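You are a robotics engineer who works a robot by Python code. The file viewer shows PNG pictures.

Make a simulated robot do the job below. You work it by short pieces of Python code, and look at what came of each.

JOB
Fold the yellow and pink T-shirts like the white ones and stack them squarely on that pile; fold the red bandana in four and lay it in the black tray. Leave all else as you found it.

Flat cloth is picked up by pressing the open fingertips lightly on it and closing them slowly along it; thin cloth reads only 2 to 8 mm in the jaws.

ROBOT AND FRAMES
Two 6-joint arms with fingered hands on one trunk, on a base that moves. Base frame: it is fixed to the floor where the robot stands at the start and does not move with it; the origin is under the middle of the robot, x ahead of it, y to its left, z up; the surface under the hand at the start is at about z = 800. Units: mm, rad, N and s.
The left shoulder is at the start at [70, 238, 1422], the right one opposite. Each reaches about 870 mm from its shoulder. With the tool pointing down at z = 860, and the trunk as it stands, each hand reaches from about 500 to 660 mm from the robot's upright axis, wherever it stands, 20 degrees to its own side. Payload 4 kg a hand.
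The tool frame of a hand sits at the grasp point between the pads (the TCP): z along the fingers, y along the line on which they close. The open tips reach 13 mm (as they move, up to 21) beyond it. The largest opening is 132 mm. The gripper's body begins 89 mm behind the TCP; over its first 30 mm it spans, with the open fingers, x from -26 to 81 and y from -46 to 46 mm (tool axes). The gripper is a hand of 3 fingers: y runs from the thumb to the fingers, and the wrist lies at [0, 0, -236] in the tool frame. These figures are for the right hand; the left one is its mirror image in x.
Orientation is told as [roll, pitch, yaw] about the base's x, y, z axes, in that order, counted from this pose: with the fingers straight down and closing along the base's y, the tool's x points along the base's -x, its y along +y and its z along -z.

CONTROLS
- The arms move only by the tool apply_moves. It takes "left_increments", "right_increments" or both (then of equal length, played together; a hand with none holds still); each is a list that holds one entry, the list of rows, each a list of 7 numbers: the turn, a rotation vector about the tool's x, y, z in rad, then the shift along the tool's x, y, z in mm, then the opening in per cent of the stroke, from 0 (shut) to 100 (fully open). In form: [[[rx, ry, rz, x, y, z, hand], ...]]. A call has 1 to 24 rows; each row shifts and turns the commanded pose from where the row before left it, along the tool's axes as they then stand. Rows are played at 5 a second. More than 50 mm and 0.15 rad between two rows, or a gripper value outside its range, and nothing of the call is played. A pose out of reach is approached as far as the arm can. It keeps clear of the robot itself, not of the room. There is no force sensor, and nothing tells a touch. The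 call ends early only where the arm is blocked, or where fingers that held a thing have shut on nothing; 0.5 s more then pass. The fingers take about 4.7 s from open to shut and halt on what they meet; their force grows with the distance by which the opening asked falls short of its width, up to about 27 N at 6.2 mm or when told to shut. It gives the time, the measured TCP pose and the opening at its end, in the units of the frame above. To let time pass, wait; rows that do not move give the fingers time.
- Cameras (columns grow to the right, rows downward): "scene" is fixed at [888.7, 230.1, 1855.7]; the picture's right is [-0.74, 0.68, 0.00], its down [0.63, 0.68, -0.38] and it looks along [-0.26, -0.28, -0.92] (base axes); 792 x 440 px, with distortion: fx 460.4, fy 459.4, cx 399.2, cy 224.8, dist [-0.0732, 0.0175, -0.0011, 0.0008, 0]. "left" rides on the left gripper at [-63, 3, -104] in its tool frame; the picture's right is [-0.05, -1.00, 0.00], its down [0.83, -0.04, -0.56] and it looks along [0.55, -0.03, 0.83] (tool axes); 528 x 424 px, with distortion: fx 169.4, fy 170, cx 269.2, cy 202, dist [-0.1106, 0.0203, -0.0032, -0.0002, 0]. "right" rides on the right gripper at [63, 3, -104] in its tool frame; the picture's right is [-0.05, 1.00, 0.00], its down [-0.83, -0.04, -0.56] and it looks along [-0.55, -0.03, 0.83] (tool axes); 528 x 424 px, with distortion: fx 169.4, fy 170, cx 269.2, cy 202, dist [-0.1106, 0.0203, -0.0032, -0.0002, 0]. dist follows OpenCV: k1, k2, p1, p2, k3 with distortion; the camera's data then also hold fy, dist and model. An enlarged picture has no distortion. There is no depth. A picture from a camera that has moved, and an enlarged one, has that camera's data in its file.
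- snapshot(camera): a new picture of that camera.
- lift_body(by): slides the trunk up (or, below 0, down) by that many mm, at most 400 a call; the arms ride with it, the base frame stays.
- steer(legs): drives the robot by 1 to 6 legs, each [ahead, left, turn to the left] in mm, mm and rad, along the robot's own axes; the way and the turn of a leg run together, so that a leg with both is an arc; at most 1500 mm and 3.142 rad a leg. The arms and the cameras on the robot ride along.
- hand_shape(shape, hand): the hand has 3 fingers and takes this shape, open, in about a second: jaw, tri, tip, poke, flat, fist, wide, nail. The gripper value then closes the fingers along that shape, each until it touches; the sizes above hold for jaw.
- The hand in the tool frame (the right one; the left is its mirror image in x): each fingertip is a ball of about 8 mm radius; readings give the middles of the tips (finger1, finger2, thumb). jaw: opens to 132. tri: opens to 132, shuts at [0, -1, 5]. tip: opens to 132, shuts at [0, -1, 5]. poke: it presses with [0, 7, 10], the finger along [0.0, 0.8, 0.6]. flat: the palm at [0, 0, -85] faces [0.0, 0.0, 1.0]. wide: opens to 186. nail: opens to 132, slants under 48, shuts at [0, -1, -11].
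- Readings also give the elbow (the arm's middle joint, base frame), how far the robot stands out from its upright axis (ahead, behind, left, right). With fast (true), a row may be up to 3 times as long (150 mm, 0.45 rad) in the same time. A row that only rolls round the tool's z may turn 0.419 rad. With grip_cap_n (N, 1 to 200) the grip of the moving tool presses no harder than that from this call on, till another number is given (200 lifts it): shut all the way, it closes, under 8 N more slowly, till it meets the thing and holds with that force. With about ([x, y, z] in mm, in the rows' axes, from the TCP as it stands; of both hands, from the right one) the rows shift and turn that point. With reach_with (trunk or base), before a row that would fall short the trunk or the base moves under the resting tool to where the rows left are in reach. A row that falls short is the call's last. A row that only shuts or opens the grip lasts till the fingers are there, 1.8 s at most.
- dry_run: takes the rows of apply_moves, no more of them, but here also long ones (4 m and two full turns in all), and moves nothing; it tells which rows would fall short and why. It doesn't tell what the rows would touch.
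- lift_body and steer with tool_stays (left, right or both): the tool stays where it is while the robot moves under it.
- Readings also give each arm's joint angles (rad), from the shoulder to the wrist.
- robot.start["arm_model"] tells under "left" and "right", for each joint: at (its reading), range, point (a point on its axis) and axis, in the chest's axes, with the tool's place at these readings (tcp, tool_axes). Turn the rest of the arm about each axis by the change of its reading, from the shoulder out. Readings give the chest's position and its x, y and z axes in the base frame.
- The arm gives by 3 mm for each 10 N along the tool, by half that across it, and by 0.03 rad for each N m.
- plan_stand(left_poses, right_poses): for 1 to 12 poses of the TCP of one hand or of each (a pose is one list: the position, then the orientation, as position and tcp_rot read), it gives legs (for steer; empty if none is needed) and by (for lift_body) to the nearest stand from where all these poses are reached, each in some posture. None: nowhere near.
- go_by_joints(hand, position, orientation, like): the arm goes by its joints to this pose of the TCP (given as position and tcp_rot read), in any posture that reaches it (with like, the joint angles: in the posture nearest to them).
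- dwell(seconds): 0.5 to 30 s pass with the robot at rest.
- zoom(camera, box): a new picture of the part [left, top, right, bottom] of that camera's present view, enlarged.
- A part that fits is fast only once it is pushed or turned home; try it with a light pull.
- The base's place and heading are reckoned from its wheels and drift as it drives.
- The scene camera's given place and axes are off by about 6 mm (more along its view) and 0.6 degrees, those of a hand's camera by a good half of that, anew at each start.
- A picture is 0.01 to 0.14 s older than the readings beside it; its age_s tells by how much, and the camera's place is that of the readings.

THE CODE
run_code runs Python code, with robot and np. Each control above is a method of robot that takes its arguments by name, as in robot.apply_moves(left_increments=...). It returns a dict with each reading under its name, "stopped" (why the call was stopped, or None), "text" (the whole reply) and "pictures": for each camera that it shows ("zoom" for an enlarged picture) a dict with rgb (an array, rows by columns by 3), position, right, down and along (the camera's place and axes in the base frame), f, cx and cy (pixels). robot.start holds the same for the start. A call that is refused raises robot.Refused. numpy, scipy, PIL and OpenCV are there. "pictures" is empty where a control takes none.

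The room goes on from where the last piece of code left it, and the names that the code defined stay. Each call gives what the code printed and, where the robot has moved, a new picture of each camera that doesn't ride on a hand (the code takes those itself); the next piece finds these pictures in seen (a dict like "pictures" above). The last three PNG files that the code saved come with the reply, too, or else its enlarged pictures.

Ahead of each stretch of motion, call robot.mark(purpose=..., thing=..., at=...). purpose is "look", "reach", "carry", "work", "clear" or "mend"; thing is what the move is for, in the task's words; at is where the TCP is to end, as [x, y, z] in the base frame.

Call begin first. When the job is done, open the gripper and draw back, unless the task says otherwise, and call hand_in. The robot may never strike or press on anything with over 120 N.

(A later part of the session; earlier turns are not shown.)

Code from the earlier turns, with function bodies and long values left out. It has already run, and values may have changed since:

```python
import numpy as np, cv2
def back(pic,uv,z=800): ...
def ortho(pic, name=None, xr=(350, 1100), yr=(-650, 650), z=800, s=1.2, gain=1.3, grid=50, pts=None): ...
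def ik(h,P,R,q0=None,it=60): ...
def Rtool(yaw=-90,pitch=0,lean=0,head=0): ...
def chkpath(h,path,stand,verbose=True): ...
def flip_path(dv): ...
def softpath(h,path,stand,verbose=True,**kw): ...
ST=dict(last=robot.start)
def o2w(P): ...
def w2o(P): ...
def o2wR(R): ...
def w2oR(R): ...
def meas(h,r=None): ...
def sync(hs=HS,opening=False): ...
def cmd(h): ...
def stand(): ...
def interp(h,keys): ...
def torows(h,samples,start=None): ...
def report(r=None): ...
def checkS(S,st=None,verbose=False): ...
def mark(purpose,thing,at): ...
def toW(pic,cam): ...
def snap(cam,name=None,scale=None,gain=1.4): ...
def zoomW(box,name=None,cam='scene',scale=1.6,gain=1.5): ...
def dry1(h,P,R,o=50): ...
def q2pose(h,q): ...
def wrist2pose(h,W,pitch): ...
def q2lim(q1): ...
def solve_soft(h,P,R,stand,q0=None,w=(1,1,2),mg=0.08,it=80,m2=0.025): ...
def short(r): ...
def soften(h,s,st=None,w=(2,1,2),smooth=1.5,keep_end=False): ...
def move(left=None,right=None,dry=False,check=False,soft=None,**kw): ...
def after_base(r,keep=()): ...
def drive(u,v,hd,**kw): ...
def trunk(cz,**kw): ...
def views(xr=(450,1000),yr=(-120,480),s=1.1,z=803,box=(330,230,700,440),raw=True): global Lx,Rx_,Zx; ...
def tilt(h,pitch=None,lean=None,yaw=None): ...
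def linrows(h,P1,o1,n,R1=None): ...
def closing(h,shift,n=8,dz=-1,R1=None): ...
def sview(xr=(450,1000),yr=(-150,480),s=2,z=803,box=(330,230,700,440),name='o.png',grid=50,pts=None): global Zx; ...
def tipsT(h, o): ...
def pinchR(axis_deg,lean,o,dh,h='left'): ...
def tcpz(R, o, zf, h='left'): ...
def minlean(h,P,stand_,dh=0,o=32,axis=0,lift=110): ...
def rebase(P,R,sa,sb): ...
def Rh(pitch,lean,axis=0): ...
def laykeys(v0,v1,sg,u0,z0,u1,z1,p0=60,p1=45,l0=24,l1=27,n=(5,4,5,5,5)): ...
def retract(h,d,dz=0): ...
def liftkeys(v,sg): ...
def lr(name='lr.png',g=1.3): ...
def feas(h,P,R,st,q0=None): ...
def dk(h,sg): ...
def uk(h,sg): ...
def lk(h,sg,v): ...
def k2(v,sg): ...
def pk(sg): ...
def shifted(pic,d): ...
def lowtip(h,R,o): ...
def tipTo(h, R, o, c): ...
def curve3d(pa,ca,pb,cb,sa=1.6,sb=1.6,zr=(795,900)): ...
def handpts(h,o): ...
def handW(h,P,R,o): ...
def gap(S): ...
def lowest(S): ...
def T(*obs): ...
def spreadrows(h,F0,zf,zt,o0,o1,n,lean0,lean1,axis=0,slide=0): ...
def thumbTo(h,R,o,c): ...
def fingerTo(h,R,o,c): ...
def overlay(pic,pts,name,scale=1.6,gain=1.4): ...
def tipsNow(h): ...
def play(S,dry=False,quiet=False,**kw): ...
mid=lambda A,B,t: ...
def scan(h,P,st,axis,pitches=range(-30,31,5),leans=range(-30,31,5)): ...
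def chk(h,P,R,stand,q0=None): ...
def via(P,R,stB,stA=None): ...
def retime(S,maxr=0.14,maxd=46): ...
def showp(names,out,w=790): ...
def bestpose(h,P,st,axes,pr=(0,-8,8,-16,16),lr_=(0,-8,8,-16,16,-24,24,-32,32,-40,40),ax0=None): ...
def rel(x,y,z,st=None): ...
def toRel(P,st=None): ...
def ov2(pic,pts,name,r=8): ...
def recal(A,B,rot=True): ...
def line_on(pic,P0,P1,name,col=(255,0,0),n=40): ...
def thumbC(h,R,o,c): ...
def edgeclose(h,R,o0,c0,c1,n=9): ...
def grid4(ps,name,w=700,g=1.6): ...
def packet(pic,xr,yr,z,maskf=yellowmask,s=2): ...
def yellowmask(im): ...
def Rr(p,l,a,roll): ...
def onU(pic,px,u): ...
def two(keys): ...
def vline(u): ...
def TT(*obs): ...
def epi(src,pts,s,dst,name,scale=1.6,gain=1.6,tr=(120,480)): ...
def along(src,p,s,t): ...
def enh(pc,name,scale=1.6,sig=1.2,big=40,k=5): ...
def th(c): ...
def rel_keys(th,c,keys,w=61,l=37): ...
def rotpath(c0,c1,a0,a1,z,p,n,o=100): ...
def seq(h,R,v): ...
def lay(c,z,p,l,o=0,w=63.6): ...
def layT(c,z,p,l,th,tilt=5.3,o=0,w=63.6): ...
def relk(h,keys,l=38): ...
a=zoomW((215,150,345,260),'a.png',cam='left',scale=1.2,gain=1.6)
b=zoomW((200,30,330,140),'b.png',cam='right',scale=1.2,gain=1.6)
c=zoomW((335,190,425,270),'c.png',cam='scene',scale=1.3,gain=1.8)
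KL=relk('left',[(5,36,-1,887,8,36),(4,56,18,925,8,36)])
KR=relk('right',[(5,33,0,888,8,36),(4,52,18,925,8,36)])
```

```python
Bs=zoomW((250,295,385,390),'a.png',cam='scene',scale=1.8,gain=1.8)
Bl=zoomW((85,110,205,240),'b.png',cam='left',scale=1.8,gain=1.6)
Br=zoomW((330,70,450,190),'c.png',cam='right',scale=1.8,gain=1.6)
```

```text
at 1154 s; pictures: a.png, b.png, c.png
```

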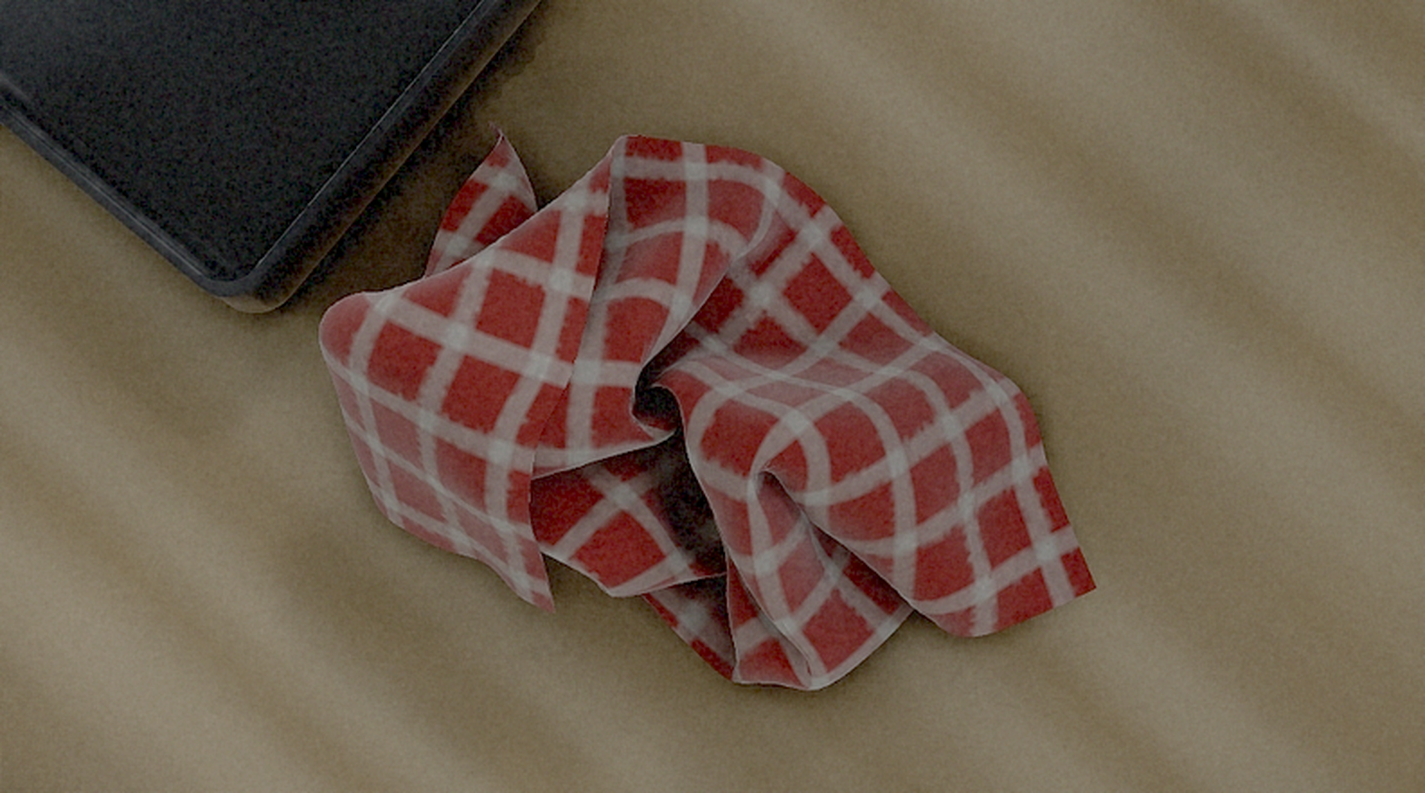

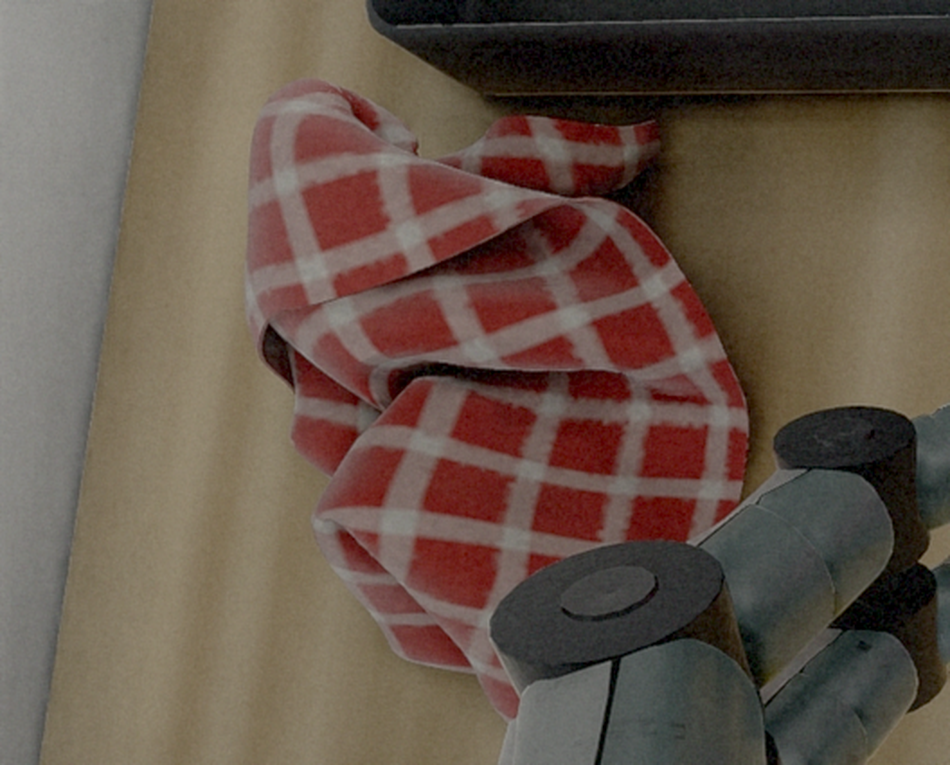

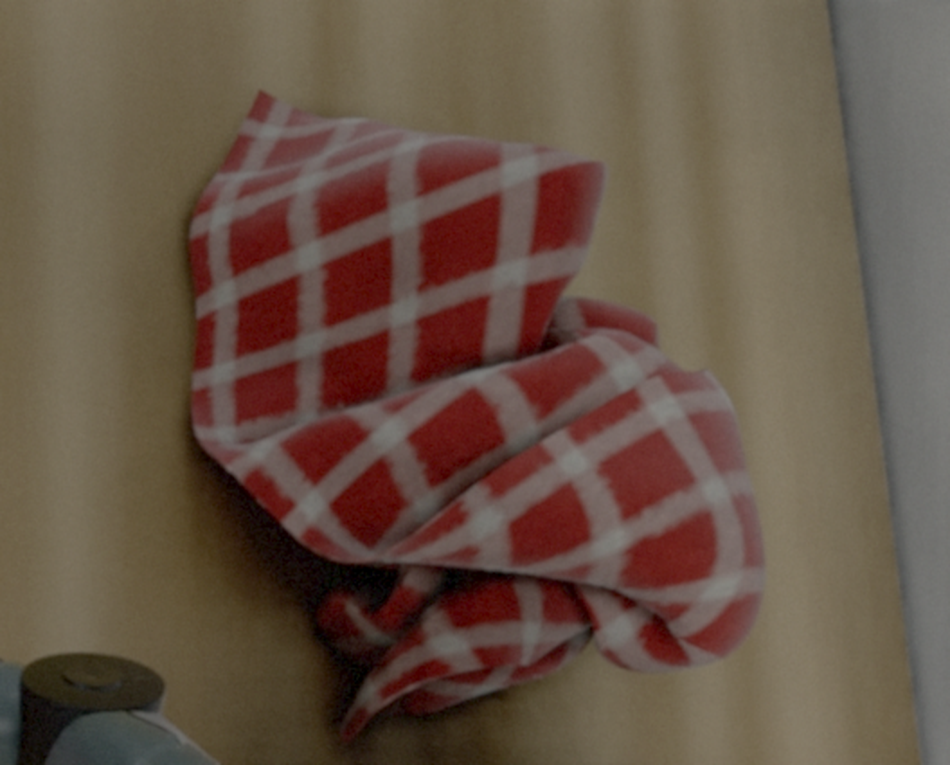

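```python
for nm,px in dict(A=(1095,587),B=(553,610),C=(497,127),e1=(1020,395),e2=(870,275),e3=(770,160),e4=(622,137),e5=(570,380),e6=(530,500),d1=(975,637),b1=(390,520)).items():
    print(nm,np.round(back(Bs,np.array(px)/1.8,801)),np.round(back(Bs,np.array(px)/1.8,830)))
TT((Bs,(1095,587),1.8),(Br,(262,92),1.8))
TT((Bs,(497,127),1.8),(Br,(345,742),1.8),(Bl,(660,120),1.8))
TT((Bs,(622,137),1.8),(Br,(375,560),1.8),(Bl,(585,200),1.8))
TT((Bs,(765,470),1.8),(Br,(600,165),1.8),(Bl,(318,520),1.8))
TT((Bs,(455,335),1.8),(Br,(718,490),1.8),(Bl,(285,182),1.8))
TT((Bs,(545,365),1.8),(Br,(665,408),1.8),(Bl,(315,268),1.8))
TT((Bs,(560,282),1.8),(Br,(573,458),1.8),(Bl,(410,238),1.8))
ortho(Bs,'o.png',xr=(800,1050),yr=(-320,-20),z=805,s=3.5,gain=1.8)
```

```text
A [[884. -57. 801.]] [[885. -54. 830.]]
B [[ 977. -171.  801.]] [[ 975. -165.  830.]]
C [[ 888. -272.  801.]] [[ 889. -263.  830.]]
e1 [[ 856. -106.  801.]] [[ 858. -101.  830.]]
e2 [[ 856. -160.  801.]] [[ 858. -154.  830.]]
e3 [[ 848. -204.  801.]] [[ 850. -197.  830.]]
e4 [[ 869. -242.  801.]] [[ 870. -234.  830.]]
e5 [[ 928. -209.  801.]] [[ 928. -201.  830.]]
e6 [[ 959. -196.  801.]] [[ 958. -189.  830.]]
d1 [[914. -75. 801.]] [[914. -71. 830.]]
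b1 [[ 986. -223.  801.]] [[ 984. -215.  830.]]
[884. -58. 799.] [[0.1, -0.1], [0.1, 0.1]]
[ 889. -266.  810.] [[4.1, 4.8], [-1.5, 0.9], [-1.2, -6.0]]
[ 873. -225.  846.] [[3.6, 8.0], [4.7, -4.2], [7.4, -9.9]]
[ 916. -134.  867.] [[1.4, 5.2], [-2.0, -5.8], [1.8, -9.6]]
[ 937. -217.  869.] [[8.0, 7.3], [0.6, 1.2], [-1.2, -11.0]]
[ 929. -196.  866.] [[5.5, 5.3], [-0.3, -0.1], [-0.8, -8.5]]
[ 910. -207.  861.] [[8.1, 6.5], [0.7, 1.6], [-1.2, -10.1]]
at 1154 s; pictures: o.png
```

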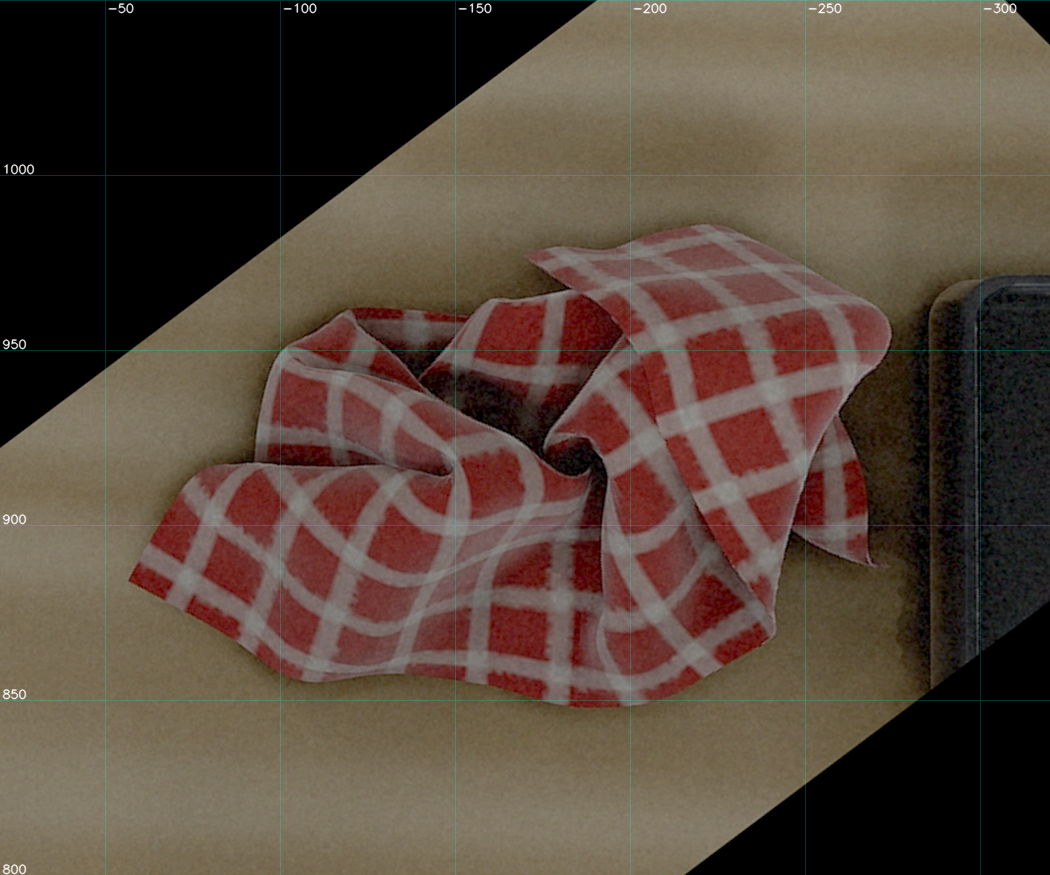

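```python
r=ST['last']; print([ (k,r[k]) for k in r if 'stand' in k or 'out' in k])
PB=np.array([975,-188,822.]); PA=np.array([880,-82,813.])
import itertools
res=[]
for st in itertools.product((300,325),(-160,-100,-40,20,80),(-20,-10,0),(1324,1370)):
    okB=[(p,l) for p in (10,20,30) for l in (-30,-20,-10,0) if feas('right',PB,Rh(p,l,10),st)]
    okA1=[l for l in (-14,-7,0,7,14) if feas('left',PA,pinchR(145,l,26,-0.7,'left')[0],st)]
    okA2=[l for l in (-14,-7,0,7,14) if feas('left',PA,pinchR(-35,l,26,0.7,'left')[0],st)]
    if okB: print(st,okB,okA1,okA2)
```

```text
[("left joints allow a turn about the tool's z of", [2.967, -2.967]), ("right joints allow a turn about the tool's z of", [2.967, -2.967]), ('stands out', [610.0, 270.0, 290.0, 300.0])]
(300, -100, 0, 1370) [(20, 0)] [] []
(300, -40, 0, 1324) [(10, -10), (10, 0), (20, 0), (30, 0)] [] []
(300, -40, 0, 1370) [(20, -10), (20, 0), (30, 0)] [] []
(300, 20, -10, 1324) [(20, -10), (20, 0), (30, 0)] [] []
(300, 20, -10, 1370) [(30, 0)] [] []
(300, 20, 0, 1324) [(10, -20), (10, -10), (10, 0), (20, -20), (20, -10), (20, 0), (30, -10), (30, 0)] [] []
(300, 20, 0, 1370) [(20, -20), (20, -10), (20, 0), (30, -20), (30, -10), (30, 0)] [] []
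(300, 80, -10, 1324) [(20, -20), (20, -10), (20, 0), (30, -10), (30, 0)] [] []
(300, 80, -10, 1370) [(30, -20), (30, -10), (30, 0)] [] []
(300, 80, 0, 1324) [(10, -30), (10, -20), (10, -10), (10, 0), (20, -30), (20, -20), (20, -10), (20, 0), (30, -30), (30, -20), (30, -10), (30, 0)] [] []
(300, 80, 0, 1370) [(20, -30), (20, -20), (20, -10), (20, 0), (30, -30), (30, -20), (30, -10), (30, 0)] [] []
(325, -100, 0, 1324) [(10, 0)] [] []
(325, -40, 0, 1324) [(10, -10), (10, 0), (20, 0), (30, 0)] [] []
(325, -40, 0, 1370) [(10, -10), (10, 0), (20, 0), (30, 0)] [] []
(325, 20, -10, 1324) [(20, 0)] [] []
(325, 20, -10, 1370) [(20, 0), (30, 0)] [] []
(325, 20, 0, 1324) [(10, -20), (10, -10), (10, 0), (20, -10), (20, 0), (30, -10), (30, 0)] [] []
(325, 20, 0, 1370) [(10, -20), (10, -10), (10, 0), (20, -20), (20, -10), (20, 0), (30, -10), (30, 0)] [] []
(325, 80, -10, 1324) [(20, -10), (20, 0), (30, -10), (30, 0)] [] []
(325, 80, -10, 1370) [(20, -20), (20, -10), (20, 0), (30, -10), (30, 0)] [] []
(325, 80, 0, 1324) [(10, -30), (10, -20), (10, -10), (10, 0), (20, -30), (20, -20), (20, -10), (20, 0), (30, -30), (30, -20), (30, -10), (30, 0)] [] []
(325, 80, 0, 1370) [(10, -30), (10, -20), (10, -10), (10, 0), (20, -30), (20, -20), (20, -10), (20, 0), (30, -30), (30, -20), (30, -10), (30, 0)] [] []
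at 1154 s; pictures: none, as the robot has not moved
```

```python
for st in itertools.product((320,),(60,100,140),(0,8),(1370,1395,1420)):
    okB=[(p,l) for p in (15,20,25,30,35) for l in (-40,-30,-20) if feas('right',PB,Rh(p,l,10),st)]
    print(st,okB)
print('A')
for st in itertools.product((250,300),(-170,-200,-230),(0,),(1324,1370,1420)):
    okA1=[l for l in (-14,-7,0,7,14) if feas('left',PA,pinchR(145,l,26,-0.7,'left')[0],st)]
    print(st,okA1)
print('hang')
for cz in (1370,1420,1494):
  for x in (400,500,600):
    st=(0,0,0,cz)
    print(cz,x,[(p,l) for p in (0,-20,-40,-60) for l in (-15,0,15) if feas('right',(x,-160,1180),Rh(p,l,-165),st)])
```

```text
(320, 60, 0, 1370) [(15, -30), (15, -20), (20, -30), (20, -20), (25, -40), (25, -30), (25, -20), (30, -30), (30, -20), (35, -20)]
(320, 60, 0, 1395) [(15, -20), (20, -30), (20, -20), (25, -30), (25, -20), (30, -30), (30, -20), (35, -40), (35, -30), (35, -20)]
(320, 60, 0, 1420) [(20, -20), (25, -20), (30, -30), (30, -20), (35, -30), (35, -20)]
(320, 60, 8, 1370) [(15, -40), (15, -30), (15, -20), (20, -40), (20, -30), (20, -20), (25, -40), (25, -30), (25, -20), (30, -40), (30, -30), (30, -20), (35, -40), (35, -30), (35, -20)]
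(320, 60, 8, 1395) [(15, -40), (15, -30), (15, -20), (20, -40), (20, -30), (20, -20), (25, -40), (25, -30), (25, -20), (30, -40), (30, -30), (30, -20), (35, -40), (35, -30), (35, -20)]
(320, 60, 8, 1420) [(15, -30), (15, -20), (20, -30), (20, -20), (25, -30), (25, -20), (30, -40), (30, -30), (30, -20), (35, -40), (35, -30), (35, -20)]
(320, 100, 0, 1370) [(15, -30), (15, -20), (20, -40), (20, -30), (20, -20), (25, -40), (25, -30), (25, -20), (30, -40), (30, -30), (30, -20), (35, -40), (35, -30), (35, -20)]
(320, 100, 0, 1395) [(15, -20), (20, -30), (20, -20), (25, -30), (25, -20), (30, -40), (30, -30), (30, -20), (35, -40), (35, -30), (35, -20)]
(320, 100, 0, 1420) [(20, -20), (25, -30), (25, -20), (30, -30), (30, -20), (35, -30), (35, -20)]
(320, 100, 8, 1370) [(15, -40), (15, -30), (15, -20), (20, -40), (20, -30), (20, -20), (25, -40), (25, -30), (25, -20), (30, -40), (30, -30), (30, -20), (35, -40), (35, -30), (35, -20)]
(320, 100, 8, 1395) [(15, -40), (15, -30), (15, -20), (20, -40), (20, -30), (20, -20), (25, -40), (25, -30), (25, -20), (30, -40), (30, -30), (30, -20), (35, -40), (35, -30), (35, -20)]
(320, 100, 8, 1420) [(15, -30), (15, -20), (20, -30), (20, -20), (25, -40), (25, -30), (25, -20), (30, -40), (30, -30), (30, -20), (35, -40), (35, -30), (35, -20)]
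(320, 140, 0, 1370) [(15, -30), (15, -20), (20, -40), (20, -30), (20, -20), (25, -40), (25, -30), (25, -20), (30, -40), (30, -30), (30, -20), (35, -40), (35, -30), (35, -20)]
(320, 140, 0, 1395) [(15, -30), (15, -20), (20, -30), (20, -20), (25, -40), (25, -30), (25, -20), (30, -40), (30, -30), (30, -20), (35, -40), (35, -30), (35, -20)]
(320, 140, 0, 1420) [(20, -20), (25, -30), (25, -20), (30, -30), (30, -20), (35, -30), (35, -20)]
(320, 140, 8, 1370) [(15, -40), (15, -30), (15, -20), (20, -40), (20, -30), (20, -20), (25, -40), (25, -30), (25, -20), (30, -40), (30, -30), (30, -20), (35, -40), (35, -30), (35, -20)]
(320, 140, 8, 1395) [(15, -40), (15, -30), (15, -20), (20, -40), (20, -30), (20, -20), (25, -40), (25, -30), (25, -20), (30, -40), (30, -30), (30, -20), (35, -40), (35, -30), (35, -20)]
(320, 140, 8, 1420) [(15, -30), (15, -20), (20, -40), (20, -30), (20, -20), (25, -40), (25, -30), (25, -20), (30, -40), (30, -30), (30, -20), (35, -40), (35, -30), (35, -20)]
A
(250, -170, 0, 1324) []
(250, -170, 0, 1370) []
(250, -170, 0, 1420) []
(250, -200, 0, 1324) []
(250, -200, 0, 1370) []
(250, -200, 0, 1420) []
(250, -230, 0, 1324) [-14, -7, 0]
(250, -230, 0, 1370) []
(250, -230, 0, 1420) []
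(300, -170, 0, 1324) [7]
(300, -170, 0, 1370) []
(300, -170, 0, 1420) []
(300, -200, 0, 1324) [7, 14]
(300, -200, 0, 1370) [0, 7]
(300, -200, 0, 1420) []
(300, -230, 0, 1324) [0, 7, 14]
(300, -230, 0, 1370) [0, 7]
(300, -230, 0, 1420) []
hang
1370 400 [(-40, -15), (-60, -15)]
1370 500 []
1370 600 []
1420 400 [(-40, -15), (-60, -15)]
1420 500 []
1420 600 [(-60, -15), (-60, 0)]
1494 400 []
1494 500 [(-60, -15)]
1494 600 [(-40, -15), (-60, -15), (-60, 0)]
at 1154 s; pictures: none, as the robot has not moved
```

```python
for cz in (1420,1494):
  for z in (1080,1130,1180):
    for x in (300,400,500,600,680):
        st=(0,0,0,cz)
        o={}
        for l in (-15,0,15,30):
            ps=[p for p in (-20,-10,0,10,20,30,40,50,60,70) if feas('right',(x,-160,z),Rh(p,l,0),st)]
            if ps: o[l]=(min(ps),max(ps))
        print(cz,z,x,o)
q,e,mg=chk('right',np.array((500,-160,1130.)),Rh(-40,-15,-165),(0,0,0,1494)); print(q,e,mg)
print([ (j['range']) for j in robot.start['arm_model']['right']['joints']] if 'joints' in robot.start['arm_model']['right'] else robot.start['arm_model']['right'].keys())
```

```text
1420 1080 300 {30: (0, 70)}
1420 1080 400 {30: (10, 70)}
1420 1080 500 {15: (20, 70), 30: (10, 70)}
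1420 1080 600 {15: (10, 70), 30: (0, 70)}
1420 1080 680 {-15: (10, 10), 0: (0, 20), 15: (0, 70), 30: (0, 70)}
1420 1130 300 {30: (10, 20)}
1420 1130 400 {30: (20, 70)}
1420 1130 500 {15: (30, 70), 30: (20, 70)}
1420 1130 600 {15: (20, 70), 30: (10, 70)}
1420 1130 680 {-15: (0, 10), 0: (0, 30), 15: (0, 70), 30: (0, 70)}
1420 1180 300 {30: (10, 10)}
1420 1180 400 {30: (20, 70)}
1420 1180 500 {30: (30, 70)}
1420 1180 600 {15: (30, 70), 30: (20, 70)}
1420 1180 680 {-15: (0, 10), 0: (0, 30), 15: (0, 70), 30: (0, 70)}
1494 1080 300 {15: (60, 70), 30: (0, 70)}
1494 1080 400 {15: (10, 70), 30: (0, 70)}
1494 1080 500 {15: (10, 70), 30: (0, 70)}
1494 1080 600 {-15: (-10, -10), 0: (-10, 0), 15: (-10, 70), 30: (-10, 70)}
1494 1080 680 {-15: (10, 10), 0: (10, 20), 15: (10, 70), 30: (10, 70)}
1494 1130 300 {30: (0, 70)}
1494 1130 400 {15: (70, 70), 30: (10, 70)}
1494 1130 500 {15: (20, 70), 30: (10, 70)}
1494 1130 600 {0: (-20, -20), 15: (-20, 70), 30: (-20, 70)}
1494 1130 680 {-15: (10, 10), 0: (0, 20), 15: (0, 70), 30: (0, 70)}
1494 1180 300 {30: (0, 50)}
1494 1180 400 {30: (20, 70)}
1494 1180 500 {15: (30, 70), 30: (20, 70)}
1494 1180 600 {15: (20, 70), 30: (10, 70)}
1494 1180 680 {-15: (0, 10), 0: (0, 20), 15: (0, 70), 30: (0, 70)}
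[-0.04  0.11  0.    2.13  0.51 -1.45  2.93] 0.0004402005133210025 [1.11 0.27 9.   0.38 2.35 0.56 0.07]
dict_keys(['at', 'range', 'point', 'axis', 'slides', 'tcp', 'tool_axes'])
at 1154 s; pictures: none, as the robot has not moved
```

```python
stB=(318,70,0,1420.2)
RB=Rh(25,-35,10)
Ppre=np.array([935,-140,955.])
P,R=via(Ppre,RB,stB)
print(np.round(P))
S=move(right=[(13,P,R,40/1.32)],check=True)
print(gap(S),lowest(S))
mark('reach','red bandana',Ppre)
play(S)
drive(318,70,0)
views(xr=(780,1080),yr=(-320,-20),s=2.2,z=810,box=(235,270,415,400))
lr()
```

```text
[ 774. -431.  955.]
right rows 13 max step 16.0 0.133 max dq 0.17 margin (np.float64(-0.17), 12, [0.34, -0.33, 0.0, 1.25, -0.94, -1.21, 0.17])
[121, 129, 140, 145, 144, 144, 145, 147, 152, 148, 137, 129, 125] {'right': [916, 917, 918, 919, 920, 922, 923, 925, 926, 928, 929, 931, 931]}
DRY: ["right hand would fall short: row 6, 7, 8, 9, 10, 11, 12, 13 (row 6: the arm would meet the robot's body; short by 9.0 mm and 0.07 rad; no clear posture reaches the last pose from here; it does with the base 0.0 mm ahead and 100.0 to the left; it does with the tool turned by [0.262, 0.454, -0.035] rad about the base axes; with reach_with the robot looks for a place from which the rows are in reach)"]
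Traceback (most recent call last):
  File "code448", line 9, in <module>
    play(S)
    ~~~~^^^
  File "code185", line 14, in play
    def play(S,dry=False,quiet=False,**kw): return _play(S if kw.get('fast') else retime(S),dry,quiet,**kw)
                                                   ~~~~~^^^^^^^^^^^^^^^^^^^^^^^^^^^^^^^^^^^^^^^^^^^^^^^^^^^
  File "code16", line 11, in play
    if not dry: raise RuntimeError('not played')
                ^^^^^^^^^^^^^^^^^^^^^^^^^^^^^^^^
RuntimeError: not played
at 1154 s; pictures: scene
```

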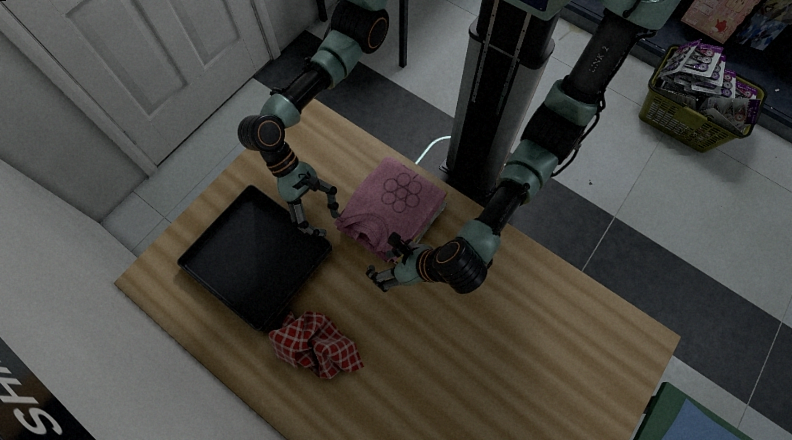

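```python
for st in [(318,70,0,1370),(318,110,0,1370),(318,150,0,1370),(318,190,0,1370),(300,110,6,1370),(318,110,6,1370),(318,150,6,1370)]:
    print(st)
    for P,R in [((935,-140,905),Rh(25,-35,10)),((935,-150,905),Rh(20,-20,10)),((950,-160,860),Rh(25,-30,10)),((970,-165,825),Rh(25,-35,10)),((975,-192,820),Rh(25,-35,10)),((940,-230,920),Rh(15,-15,-30))]:
        q,e,mg=chk('right',np.array(P,float),R,st); print('  ',P,np.round(q,2),round(e,1),np.round(mg[1],2))
```

```text
(318, 70, 0, 1370)
   (935, -140, 905) [ 0.34 -0.34  0.    1.25 -0.94 -1.21  0.17] 0.0 -0.18
   (935, -150, 905) [ 0.38 -0.2   0.    1.36 -0.5  -1.36 -0.06] 0.0 -0.04
   (950, -160, 860) [ 0.39 -0.23  0.    1.11 -0.76 -1.11  0.19] 0.0 -0.06
   (970, -165, 825) [ 0.55 -0.21  0.    0.7  -0.94 -0.99  0.47] 0.0 -0.01
   (975, -192, 820) [ 0.57 -0.16  0.    0.68 -0.9  -0.95  0.46] 0.0 0.04
   (940, -230, 920) [ 0.64 -0.04  0.    1.05 -0.39 -1.6   0.55] 0.0 0.19
(318, 110, 0, 1370)
   (935, -140, 905) [ 0.33 -0.25  0.    1.31 -0.84 -1.21  0.12] 0.0 -0.09
   (935, -150, 905) [ 0.37 -0.11  0.    1.38 -0.4  -1.37 -0.09] 0.0 0.06
   (950, -160, 860) [ 0.37 -0.15  0.    1.16 -0.67 -1.1   0.14] 0.0 0.02
   (970, -165, 825) [ 0.52 -0.15  0.    0.78 -0.86 -0.97  0.39] 0.0 0.05
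   (975, -192, 820) [ 0.54 -0.1   0.    0.74 -0.82 -0.93  0.38] 0.0 0.11
   (940, -230, 920) [ 0.64  0.04  0.    1.05 -0.32 -1.59  0.51] 0.0 0.26
(318, 150, 0, 1370)
   (935, -140, 905) [ 0.32 -0.16  0.    1.35 -0.74 -1.21  0.08] 0.0 -0.0
   (935, -150, 905) [ 0.37 -0.01  0.    1.39 -0.3  -1.37 -0.11] 0.0 0.15
   (950, -160, 860) [ 0.36 -0.06  0.    1.18 -0.57 -1.1   0.1 ] 0.0 0.1
   (970, -165, 825) [ 0.5  -0.08  0.    0.82 -0.77 -0.95  0.33] 0.0 0.12
   (975, -192, 820) [ 0.53 -0.03  0.    0.76 -0.73 -0.91  0.32] 0.0 0.17
   (940, -230, 920) [ 0.65  0.12  0.    1.03 -0.26 -1.57  0.48] 0.0 0.35
(318, 190, 0, 1370)
   (935, -140, 905) [ 0.31 -0.07  0.    1.37 -0.64 -1.21  0.05] 0.0 0.09
   (935, -150, 905) [ 0.37  0.09  0.    1.39 -0.2  -1.36 -0.13] 0.0 0.25
   (950, -160, 860) [ 0.36  0.02  0.    1.18 -0.48 -1.08  0.07] 0.0 0.19
   (970, -165, 825) [ 0.49 -0.    0.    0.84 -0.69 -0.93  0.28] 0.0 0.19
   (975, -192, 820) [ 0.53  0.04  0.    0.76 -0.65 -0.87  0.27] 0.0 0.24
   (940, -230, 920) [ 0.66  0.19  0.    0.99 -0.19 -1.53  0.44] 0.0 0.43
(300, 110, 6, 1370)
   (935, -140, 905) [ 0.32 -0.13  0.    1.35 -0.74 -1.27  0.16] 0.0 0.03
   (935, -150, 905) [ 0.35  0.03  0.    1.42 -0.3  -1.41 -0.02] 0.0 0.19
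   (950, -160, 860) [ 0.35 -0.03  0.    1.2  -0.58 -1.15  0.18] 0.0 0.13
   (970, -165, 825) [ 0.49 -0.04  0.    0.84 -0.76 -1.01  0.39] 0.0 0.15
   (975, -192, 820) [ 0.51  0.01  0.    0.8  -0.72 -0.97  0.38] 0.0 0.2
   (940, -230, 920) [ 0.6   0.17  0.    1.09 -0.22 -1.62  0.55] 0.0 0.39
(318, 110, 6, 1370)
   (935, -140, 905) [ 0.26 -0.14  0.    1.43 -0.75 -1.29  0.14] 0.0 0.02
   (935, -150, 905) [ 0.29  0.03  0.    1.5  -0.3  -1.43 -0.02] 0.0 0.19
   (950, -160, 860) [ 0.29 -0.03  0.    1.29 -0.58 -1.17  0.17] 0.0 0.13
   (970, -165, 825) [ 0.41 -0.05  0.    0.97 -0.75 -1.04  0.36] 0.0 0.12
   (975, -192, 820) [ 0.42  0.    0.    0.93 -0.7  -1.01  0.35] 0.0 0.18
   (940, -230, 920) [ 0.54  0.18  0.    1.2  -0.21 -1.66  0.55] 0.0 0.38
(318, 150, 6, 1370)
   (935, -140, 905) [ 0.24 -0.04  0.    1.46 -0.65 -1.29  0.12] 0.0 0.12
   (935, -150, 905) [ 0.28  0.13  0.    1.51 -0.19 -1.42 -0.03] 0.0 0.29
   (950, -160, 860) [ 0.28  0.06  0.    1.3  -0.48 -1.16  0.14] 0.0 0.22
   (970, -165, 825) [ 0.39  0.03  0.    1.   -0.66 -1.02  0.31] 0.0 0.2
   (975, -192, 820) [ 0.41  0.08  0.    0.95 -0.62 -0.98  0.31] 0.0 0.25
   (940, -230, 920) [ 0.53  0.26  0.    1.18 -0.13 -1.63  0.52] 0.0 0.46
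at 1154 s; pictures: none, as the robot has not moved
```

```python
stB=(302,105,6,1420.2)
Rp=Rh(20,-18,10)
Ppre=np.array([935,-150,955.])
P,R=via(Ppre,Rp,stB)
print(np.round(P))
S=move(right=[(11,P,R,40/1.32)],check=True)
print(gap(S),lowest(S))
mark('reach','red bandana',Ppre)
play(S)
drive(302,105,6)
views(xr=(780,1080),yr=(-320,-20),s=2.2,z=810,box=(235,270,415,400))
lr()
```

```text
[ 764. -541.  955.]
right rows 11 max step 30.7 0.121 max dq 0.11 margin (np.float64(0.12), 0, [0.34, -0.04, 0.0, 1.31, 0.58, -1.5, -0.03])
[128, 147, 171, 191, 206, 223, 240, 256, 271, 281, 287] {'right': [917, 918, 919, 921, 923, 925, 927, 929, 931, 932, 933]}
l [ 698.1 -139.6  931. ] err [ 0.7 -1.4 -0.5] rot [ 0.  0. -0.] open 35.6 tips [[-12.4, 25.8, 4.7], [11.9, 26.1, 5.2], [0.3, -26.9, 4.6]]
r [ 765.3 -542.7  953. ] err [ 1.6 -1.9 -2. ] rot [0.01 0.   0.  ] open 38.3 tips [[11.7, 27.8, 6.0], [-11.0, 27.9, 4.8], [0.1, -29.3, 4.8]]
stand [ 149.6 -243.2    2.1 1420.2] t 1156.9 stopped None
l [846.3 246.9 931.1] err [0. 0. 0.] rot [0. 0. 0.] open 35.6 tips [[-12.4, 25.8, 4.7], [11.9, 26.1, 5.2], [0.3, -26.9, 4.6]]
r [ 937.7 -150.8  952.9] err [0. 0. 0.] rot [0. 0. 0.] open 38.3 tips [[11.7, 27.8, 6.0], [-11.0, 27.9, 4.8], [0.1, -29.3, 4.8]]
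stand [ 303.2  112.3    5.6 1420.2] t 1159.9 stopped None
at 1160 s; pictures: scene, z1.png, o.png, lr.png
```

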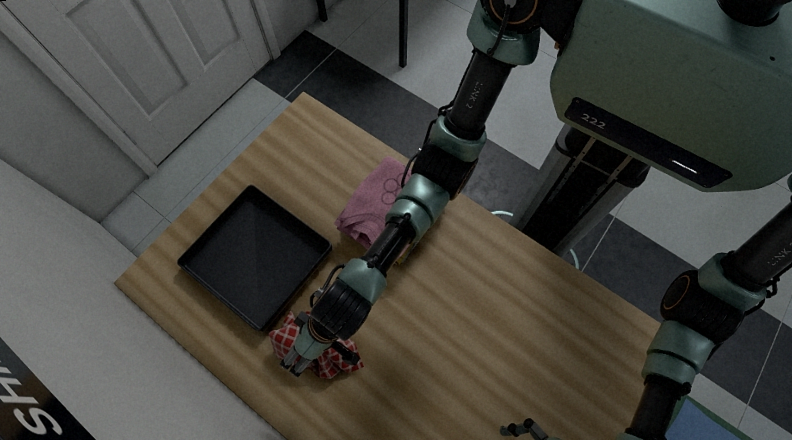

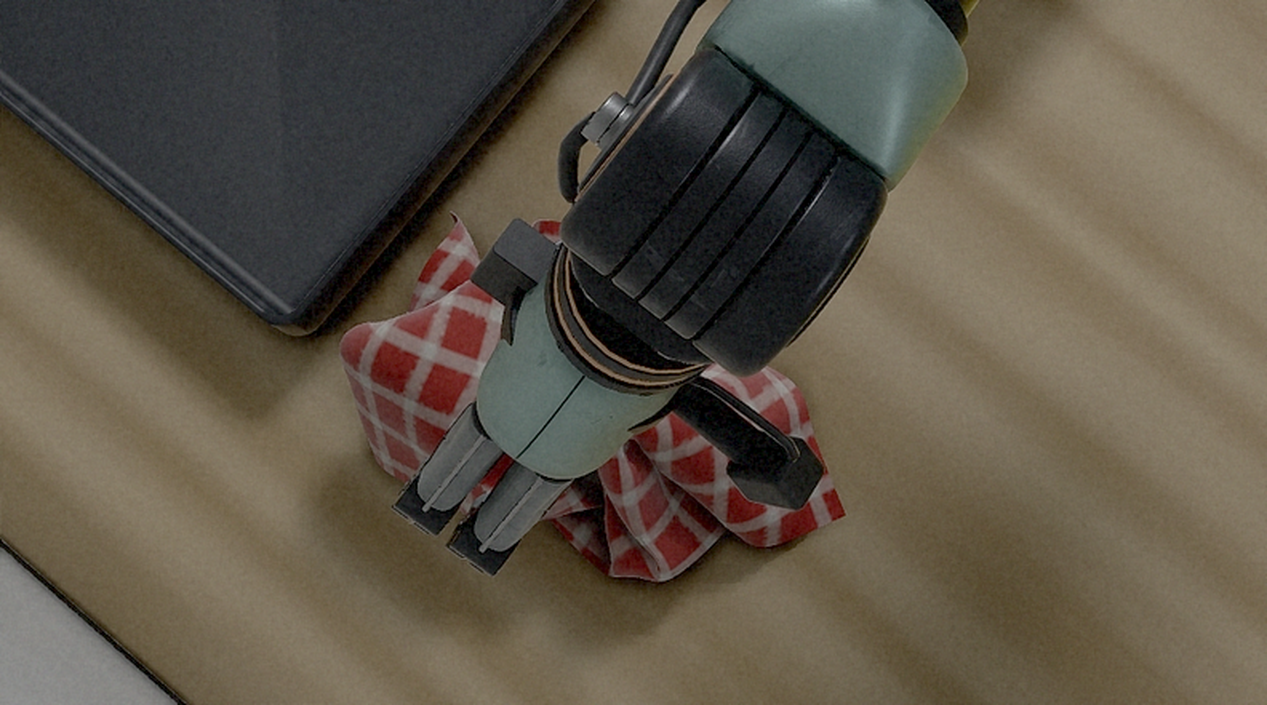

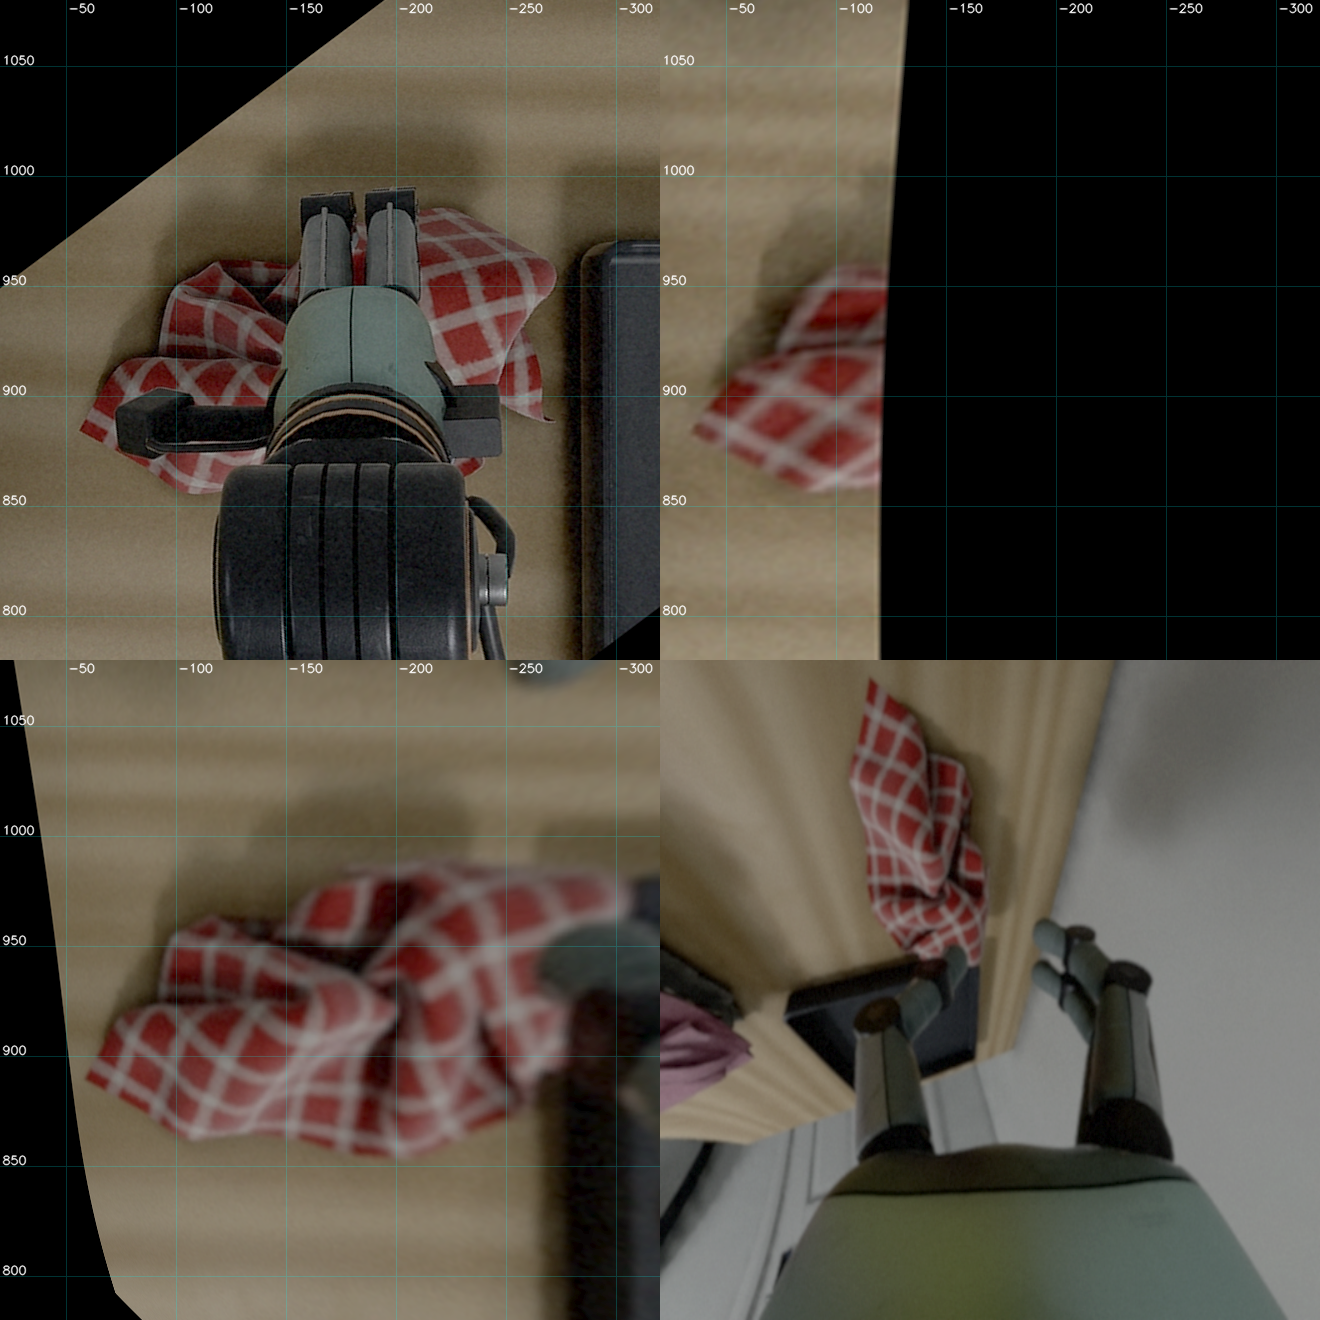

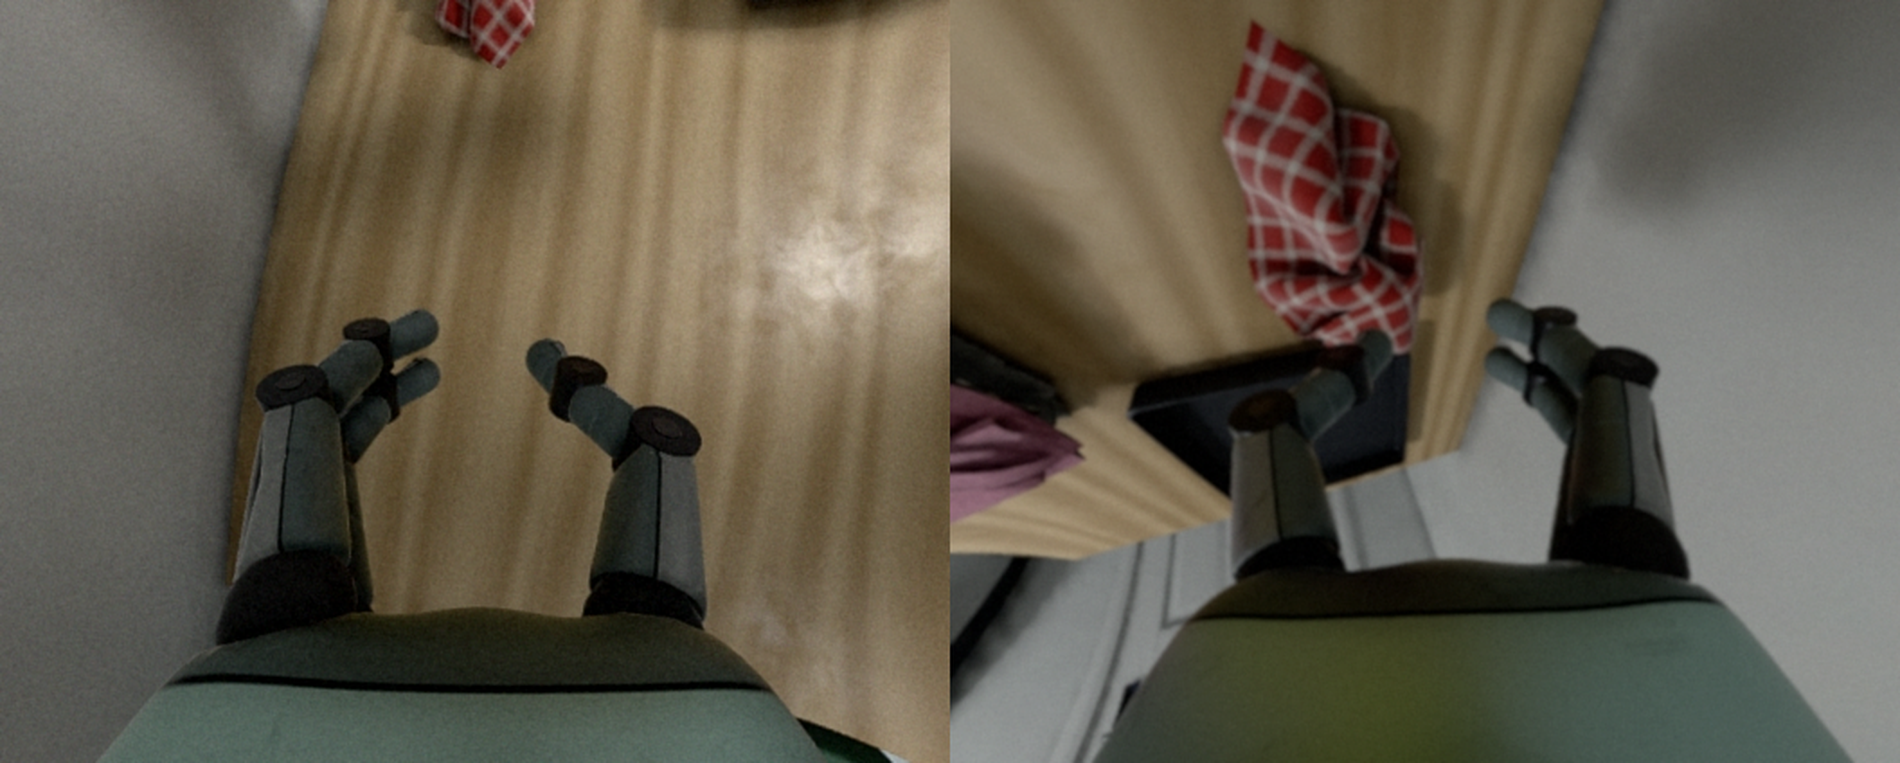

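```python
Br2=zoomW((180,70,300,200),'a.png',cam='right',scale=2.0,gain=1.7)
print(np.round(Br2['position']))
overlay(Br2,[back(Bs,np.array((553,610))/1.8,z) for z in (801,815,830,845)],'b.png',scale=2.0)
```

```text
[ 898.  -65. 1030.]
Traceback (most recent call last):
  File "code451", line 3, in <module>
    overlay(Br2,[back(Bs,np.array((553,610))/1.8,z) for z in (801,815,830,845)],'b.png',scale=2.0)
    ~~~~~~~^^^^^^^^^^^^^^^^^^^^^^^^^^^^^^^^^^^^^^^^^^^^^^^^^^^^^^^^^^^^^^^^^^^^^^^^^^^^^^^^^^^^^^^
  File "code164", line 12, in overlay
    cv2.circle(im,(int(uv[0]),int(uv[1])),int(r),(0,0,255),2)
                   ~~~^^^^^^^
TypeError: only length-1 arrays can be converted to Python scalars
at 1160 s; pictures: a.png
```

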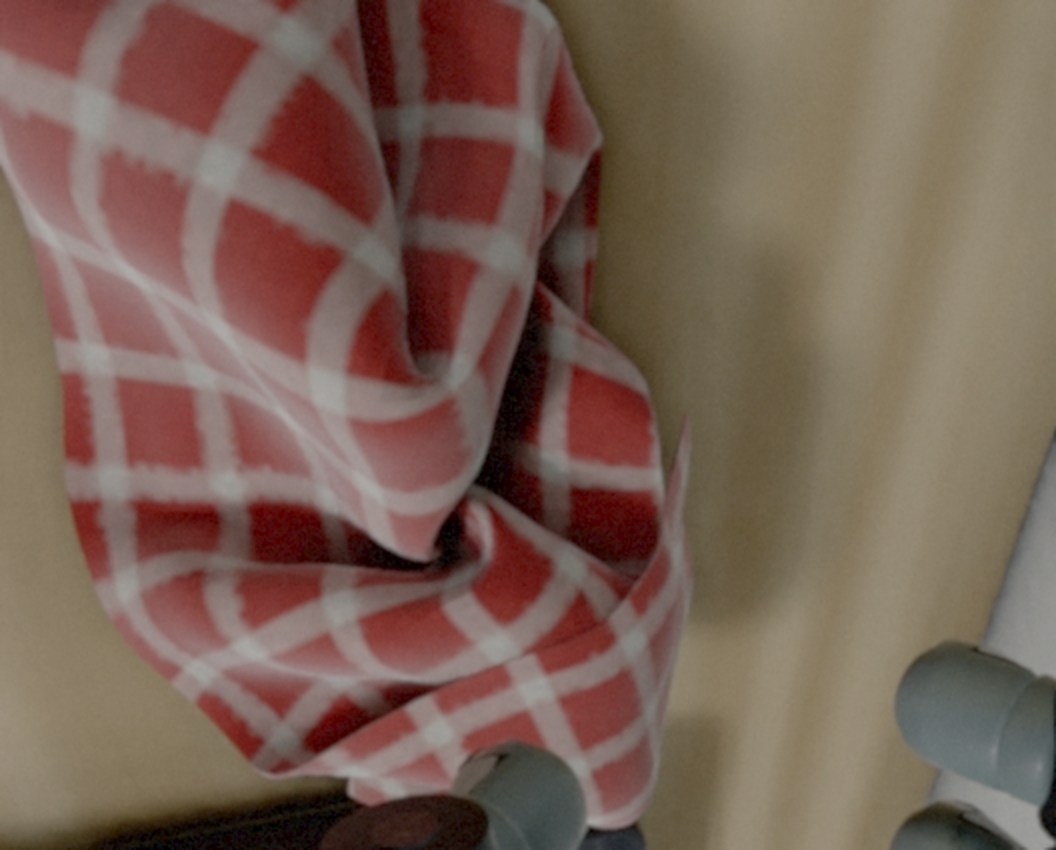

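```python
for nm,a,b in [('B',(553,610),(689,412)),('x1',(522,565),(674,540)),('x2',(498,490),(668,585)),('x3',(503,440),(633,642)),('x4',(545,365),(533,692)),('x5',(560,282),(438,733)),('inner1',(622,490),(555,465)),('inner2',(612,595),(645,385)),('A-side',(762,297),(226,485))]:
    print(nm,end=' '); TT((Bs,a,1.8),(Br2,b,2.0))
TT((Br,(665,408),1.8),(Br2,(533,692),2.0))
TT((Br,(573,458),1.8),(Br2,(438,733),2.0))
TT((Br,(718,395),1.8),(Br2,(633,642),2.0))
TT((Br,(655,320),1.8),(Br2,(689,412),2.0))
for z in (801,810,820,830): print(z,np.round(back(Br2,np.array((689,412))/2.0,z)),np.round(back(Bs,np.array((553,610))/1.8,z)))
```

```text
B [ 977. -162.  832.] [[1.2, 5.5], [-3.5, 5.4]]
x1 [ 969. -174.  854.] [[-0.1, -3.6], [2.9, -2.9]]
x2 [ 963. -188.  857.] [[-0.4, 9.6], [-7.5, 7.2]]
x3 [ 953. -193.  866.] [[-1.4, 9.0], [-7.8, 6.0]]
x4 [ 931. -197.  871.] [[-2.2, 6.2], [-6.5, 3.4]]
x5 [ 913. -211.  861.] [[-3.0, 5.3], [-6.4, 2.2]]
inner1 [ 944. -165.  844.] [[-0.3, 7.4], [-6.2, 6.0]]
inner2 [ 964. -151.  842.] [[0.7, 3.7], [-2.6, 4.0]]
A-side [ 882. -178.  812.] [[-4.0, 4.1], [-7.4, -0.0]]
[ 933. -197.  867.] [[8.8, 1.6], [-6.0, -4.7]]
[ 913. -207.  862.] [[9.0, 2.2], [-6.7, -4.8]]
[ 954. -190.  863.] [[11.4, 1.5], [-7.2, -6.1]]
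[ 971. -154.  838.] [[11.3, 1.9], [-8.8, -8.0]]
801 [[ 990. -175.  801.]] [[ 977. -171.  801.]]
810 [[ 987. -171.  810.]] [[ 976. -169.  810.]]
820 [[ 983. -166.  820.]] [[ 976. -167.  820.]]
830 [[ 979. -161.  830.]] [[ 975. -165.  830.]]
at 1160 s; pictures: none, as the robot has not moved
```

```python
mark('reach','red bandana',[938,-151,903])
trunk(1370)
Br3=zoomW((180,50,320,190),'a.png',cam='right',scale=2.0,gain=1.7)
Rx_=snap('right','r.png')
print(np.round(Br3['position']),tipsNow('right'))
```

```text
l [845.9 246.7 881.7] err [0. 0. 0.] rot [0. 0. 0.] open 35.6 tips [[-12.4, 25.8, 4.7], [11.9, 26.1, 5.2], [0.3, -26.9, 4.6]]
r [ 937.3 -151.2  903.7] err [0. 0. 0.] rot [0. 0. 0.] open 38.6 tips [[11.7, 27.8, 6.0], [-11.0, 27.9, 4.8], [0.1, -29.3, 4.8]]
stand [ 303.2  112.3    5.6 1370.1] t 1161.2 stopped None
[898. -65. 981.] [[ 964.63 -137.04  904.52]
 [ 965.59 -158.46  912.07]
 [ 911.96 -156.84  889.34]]
at 1161 s; pictures: scene, a.png, r.png
```

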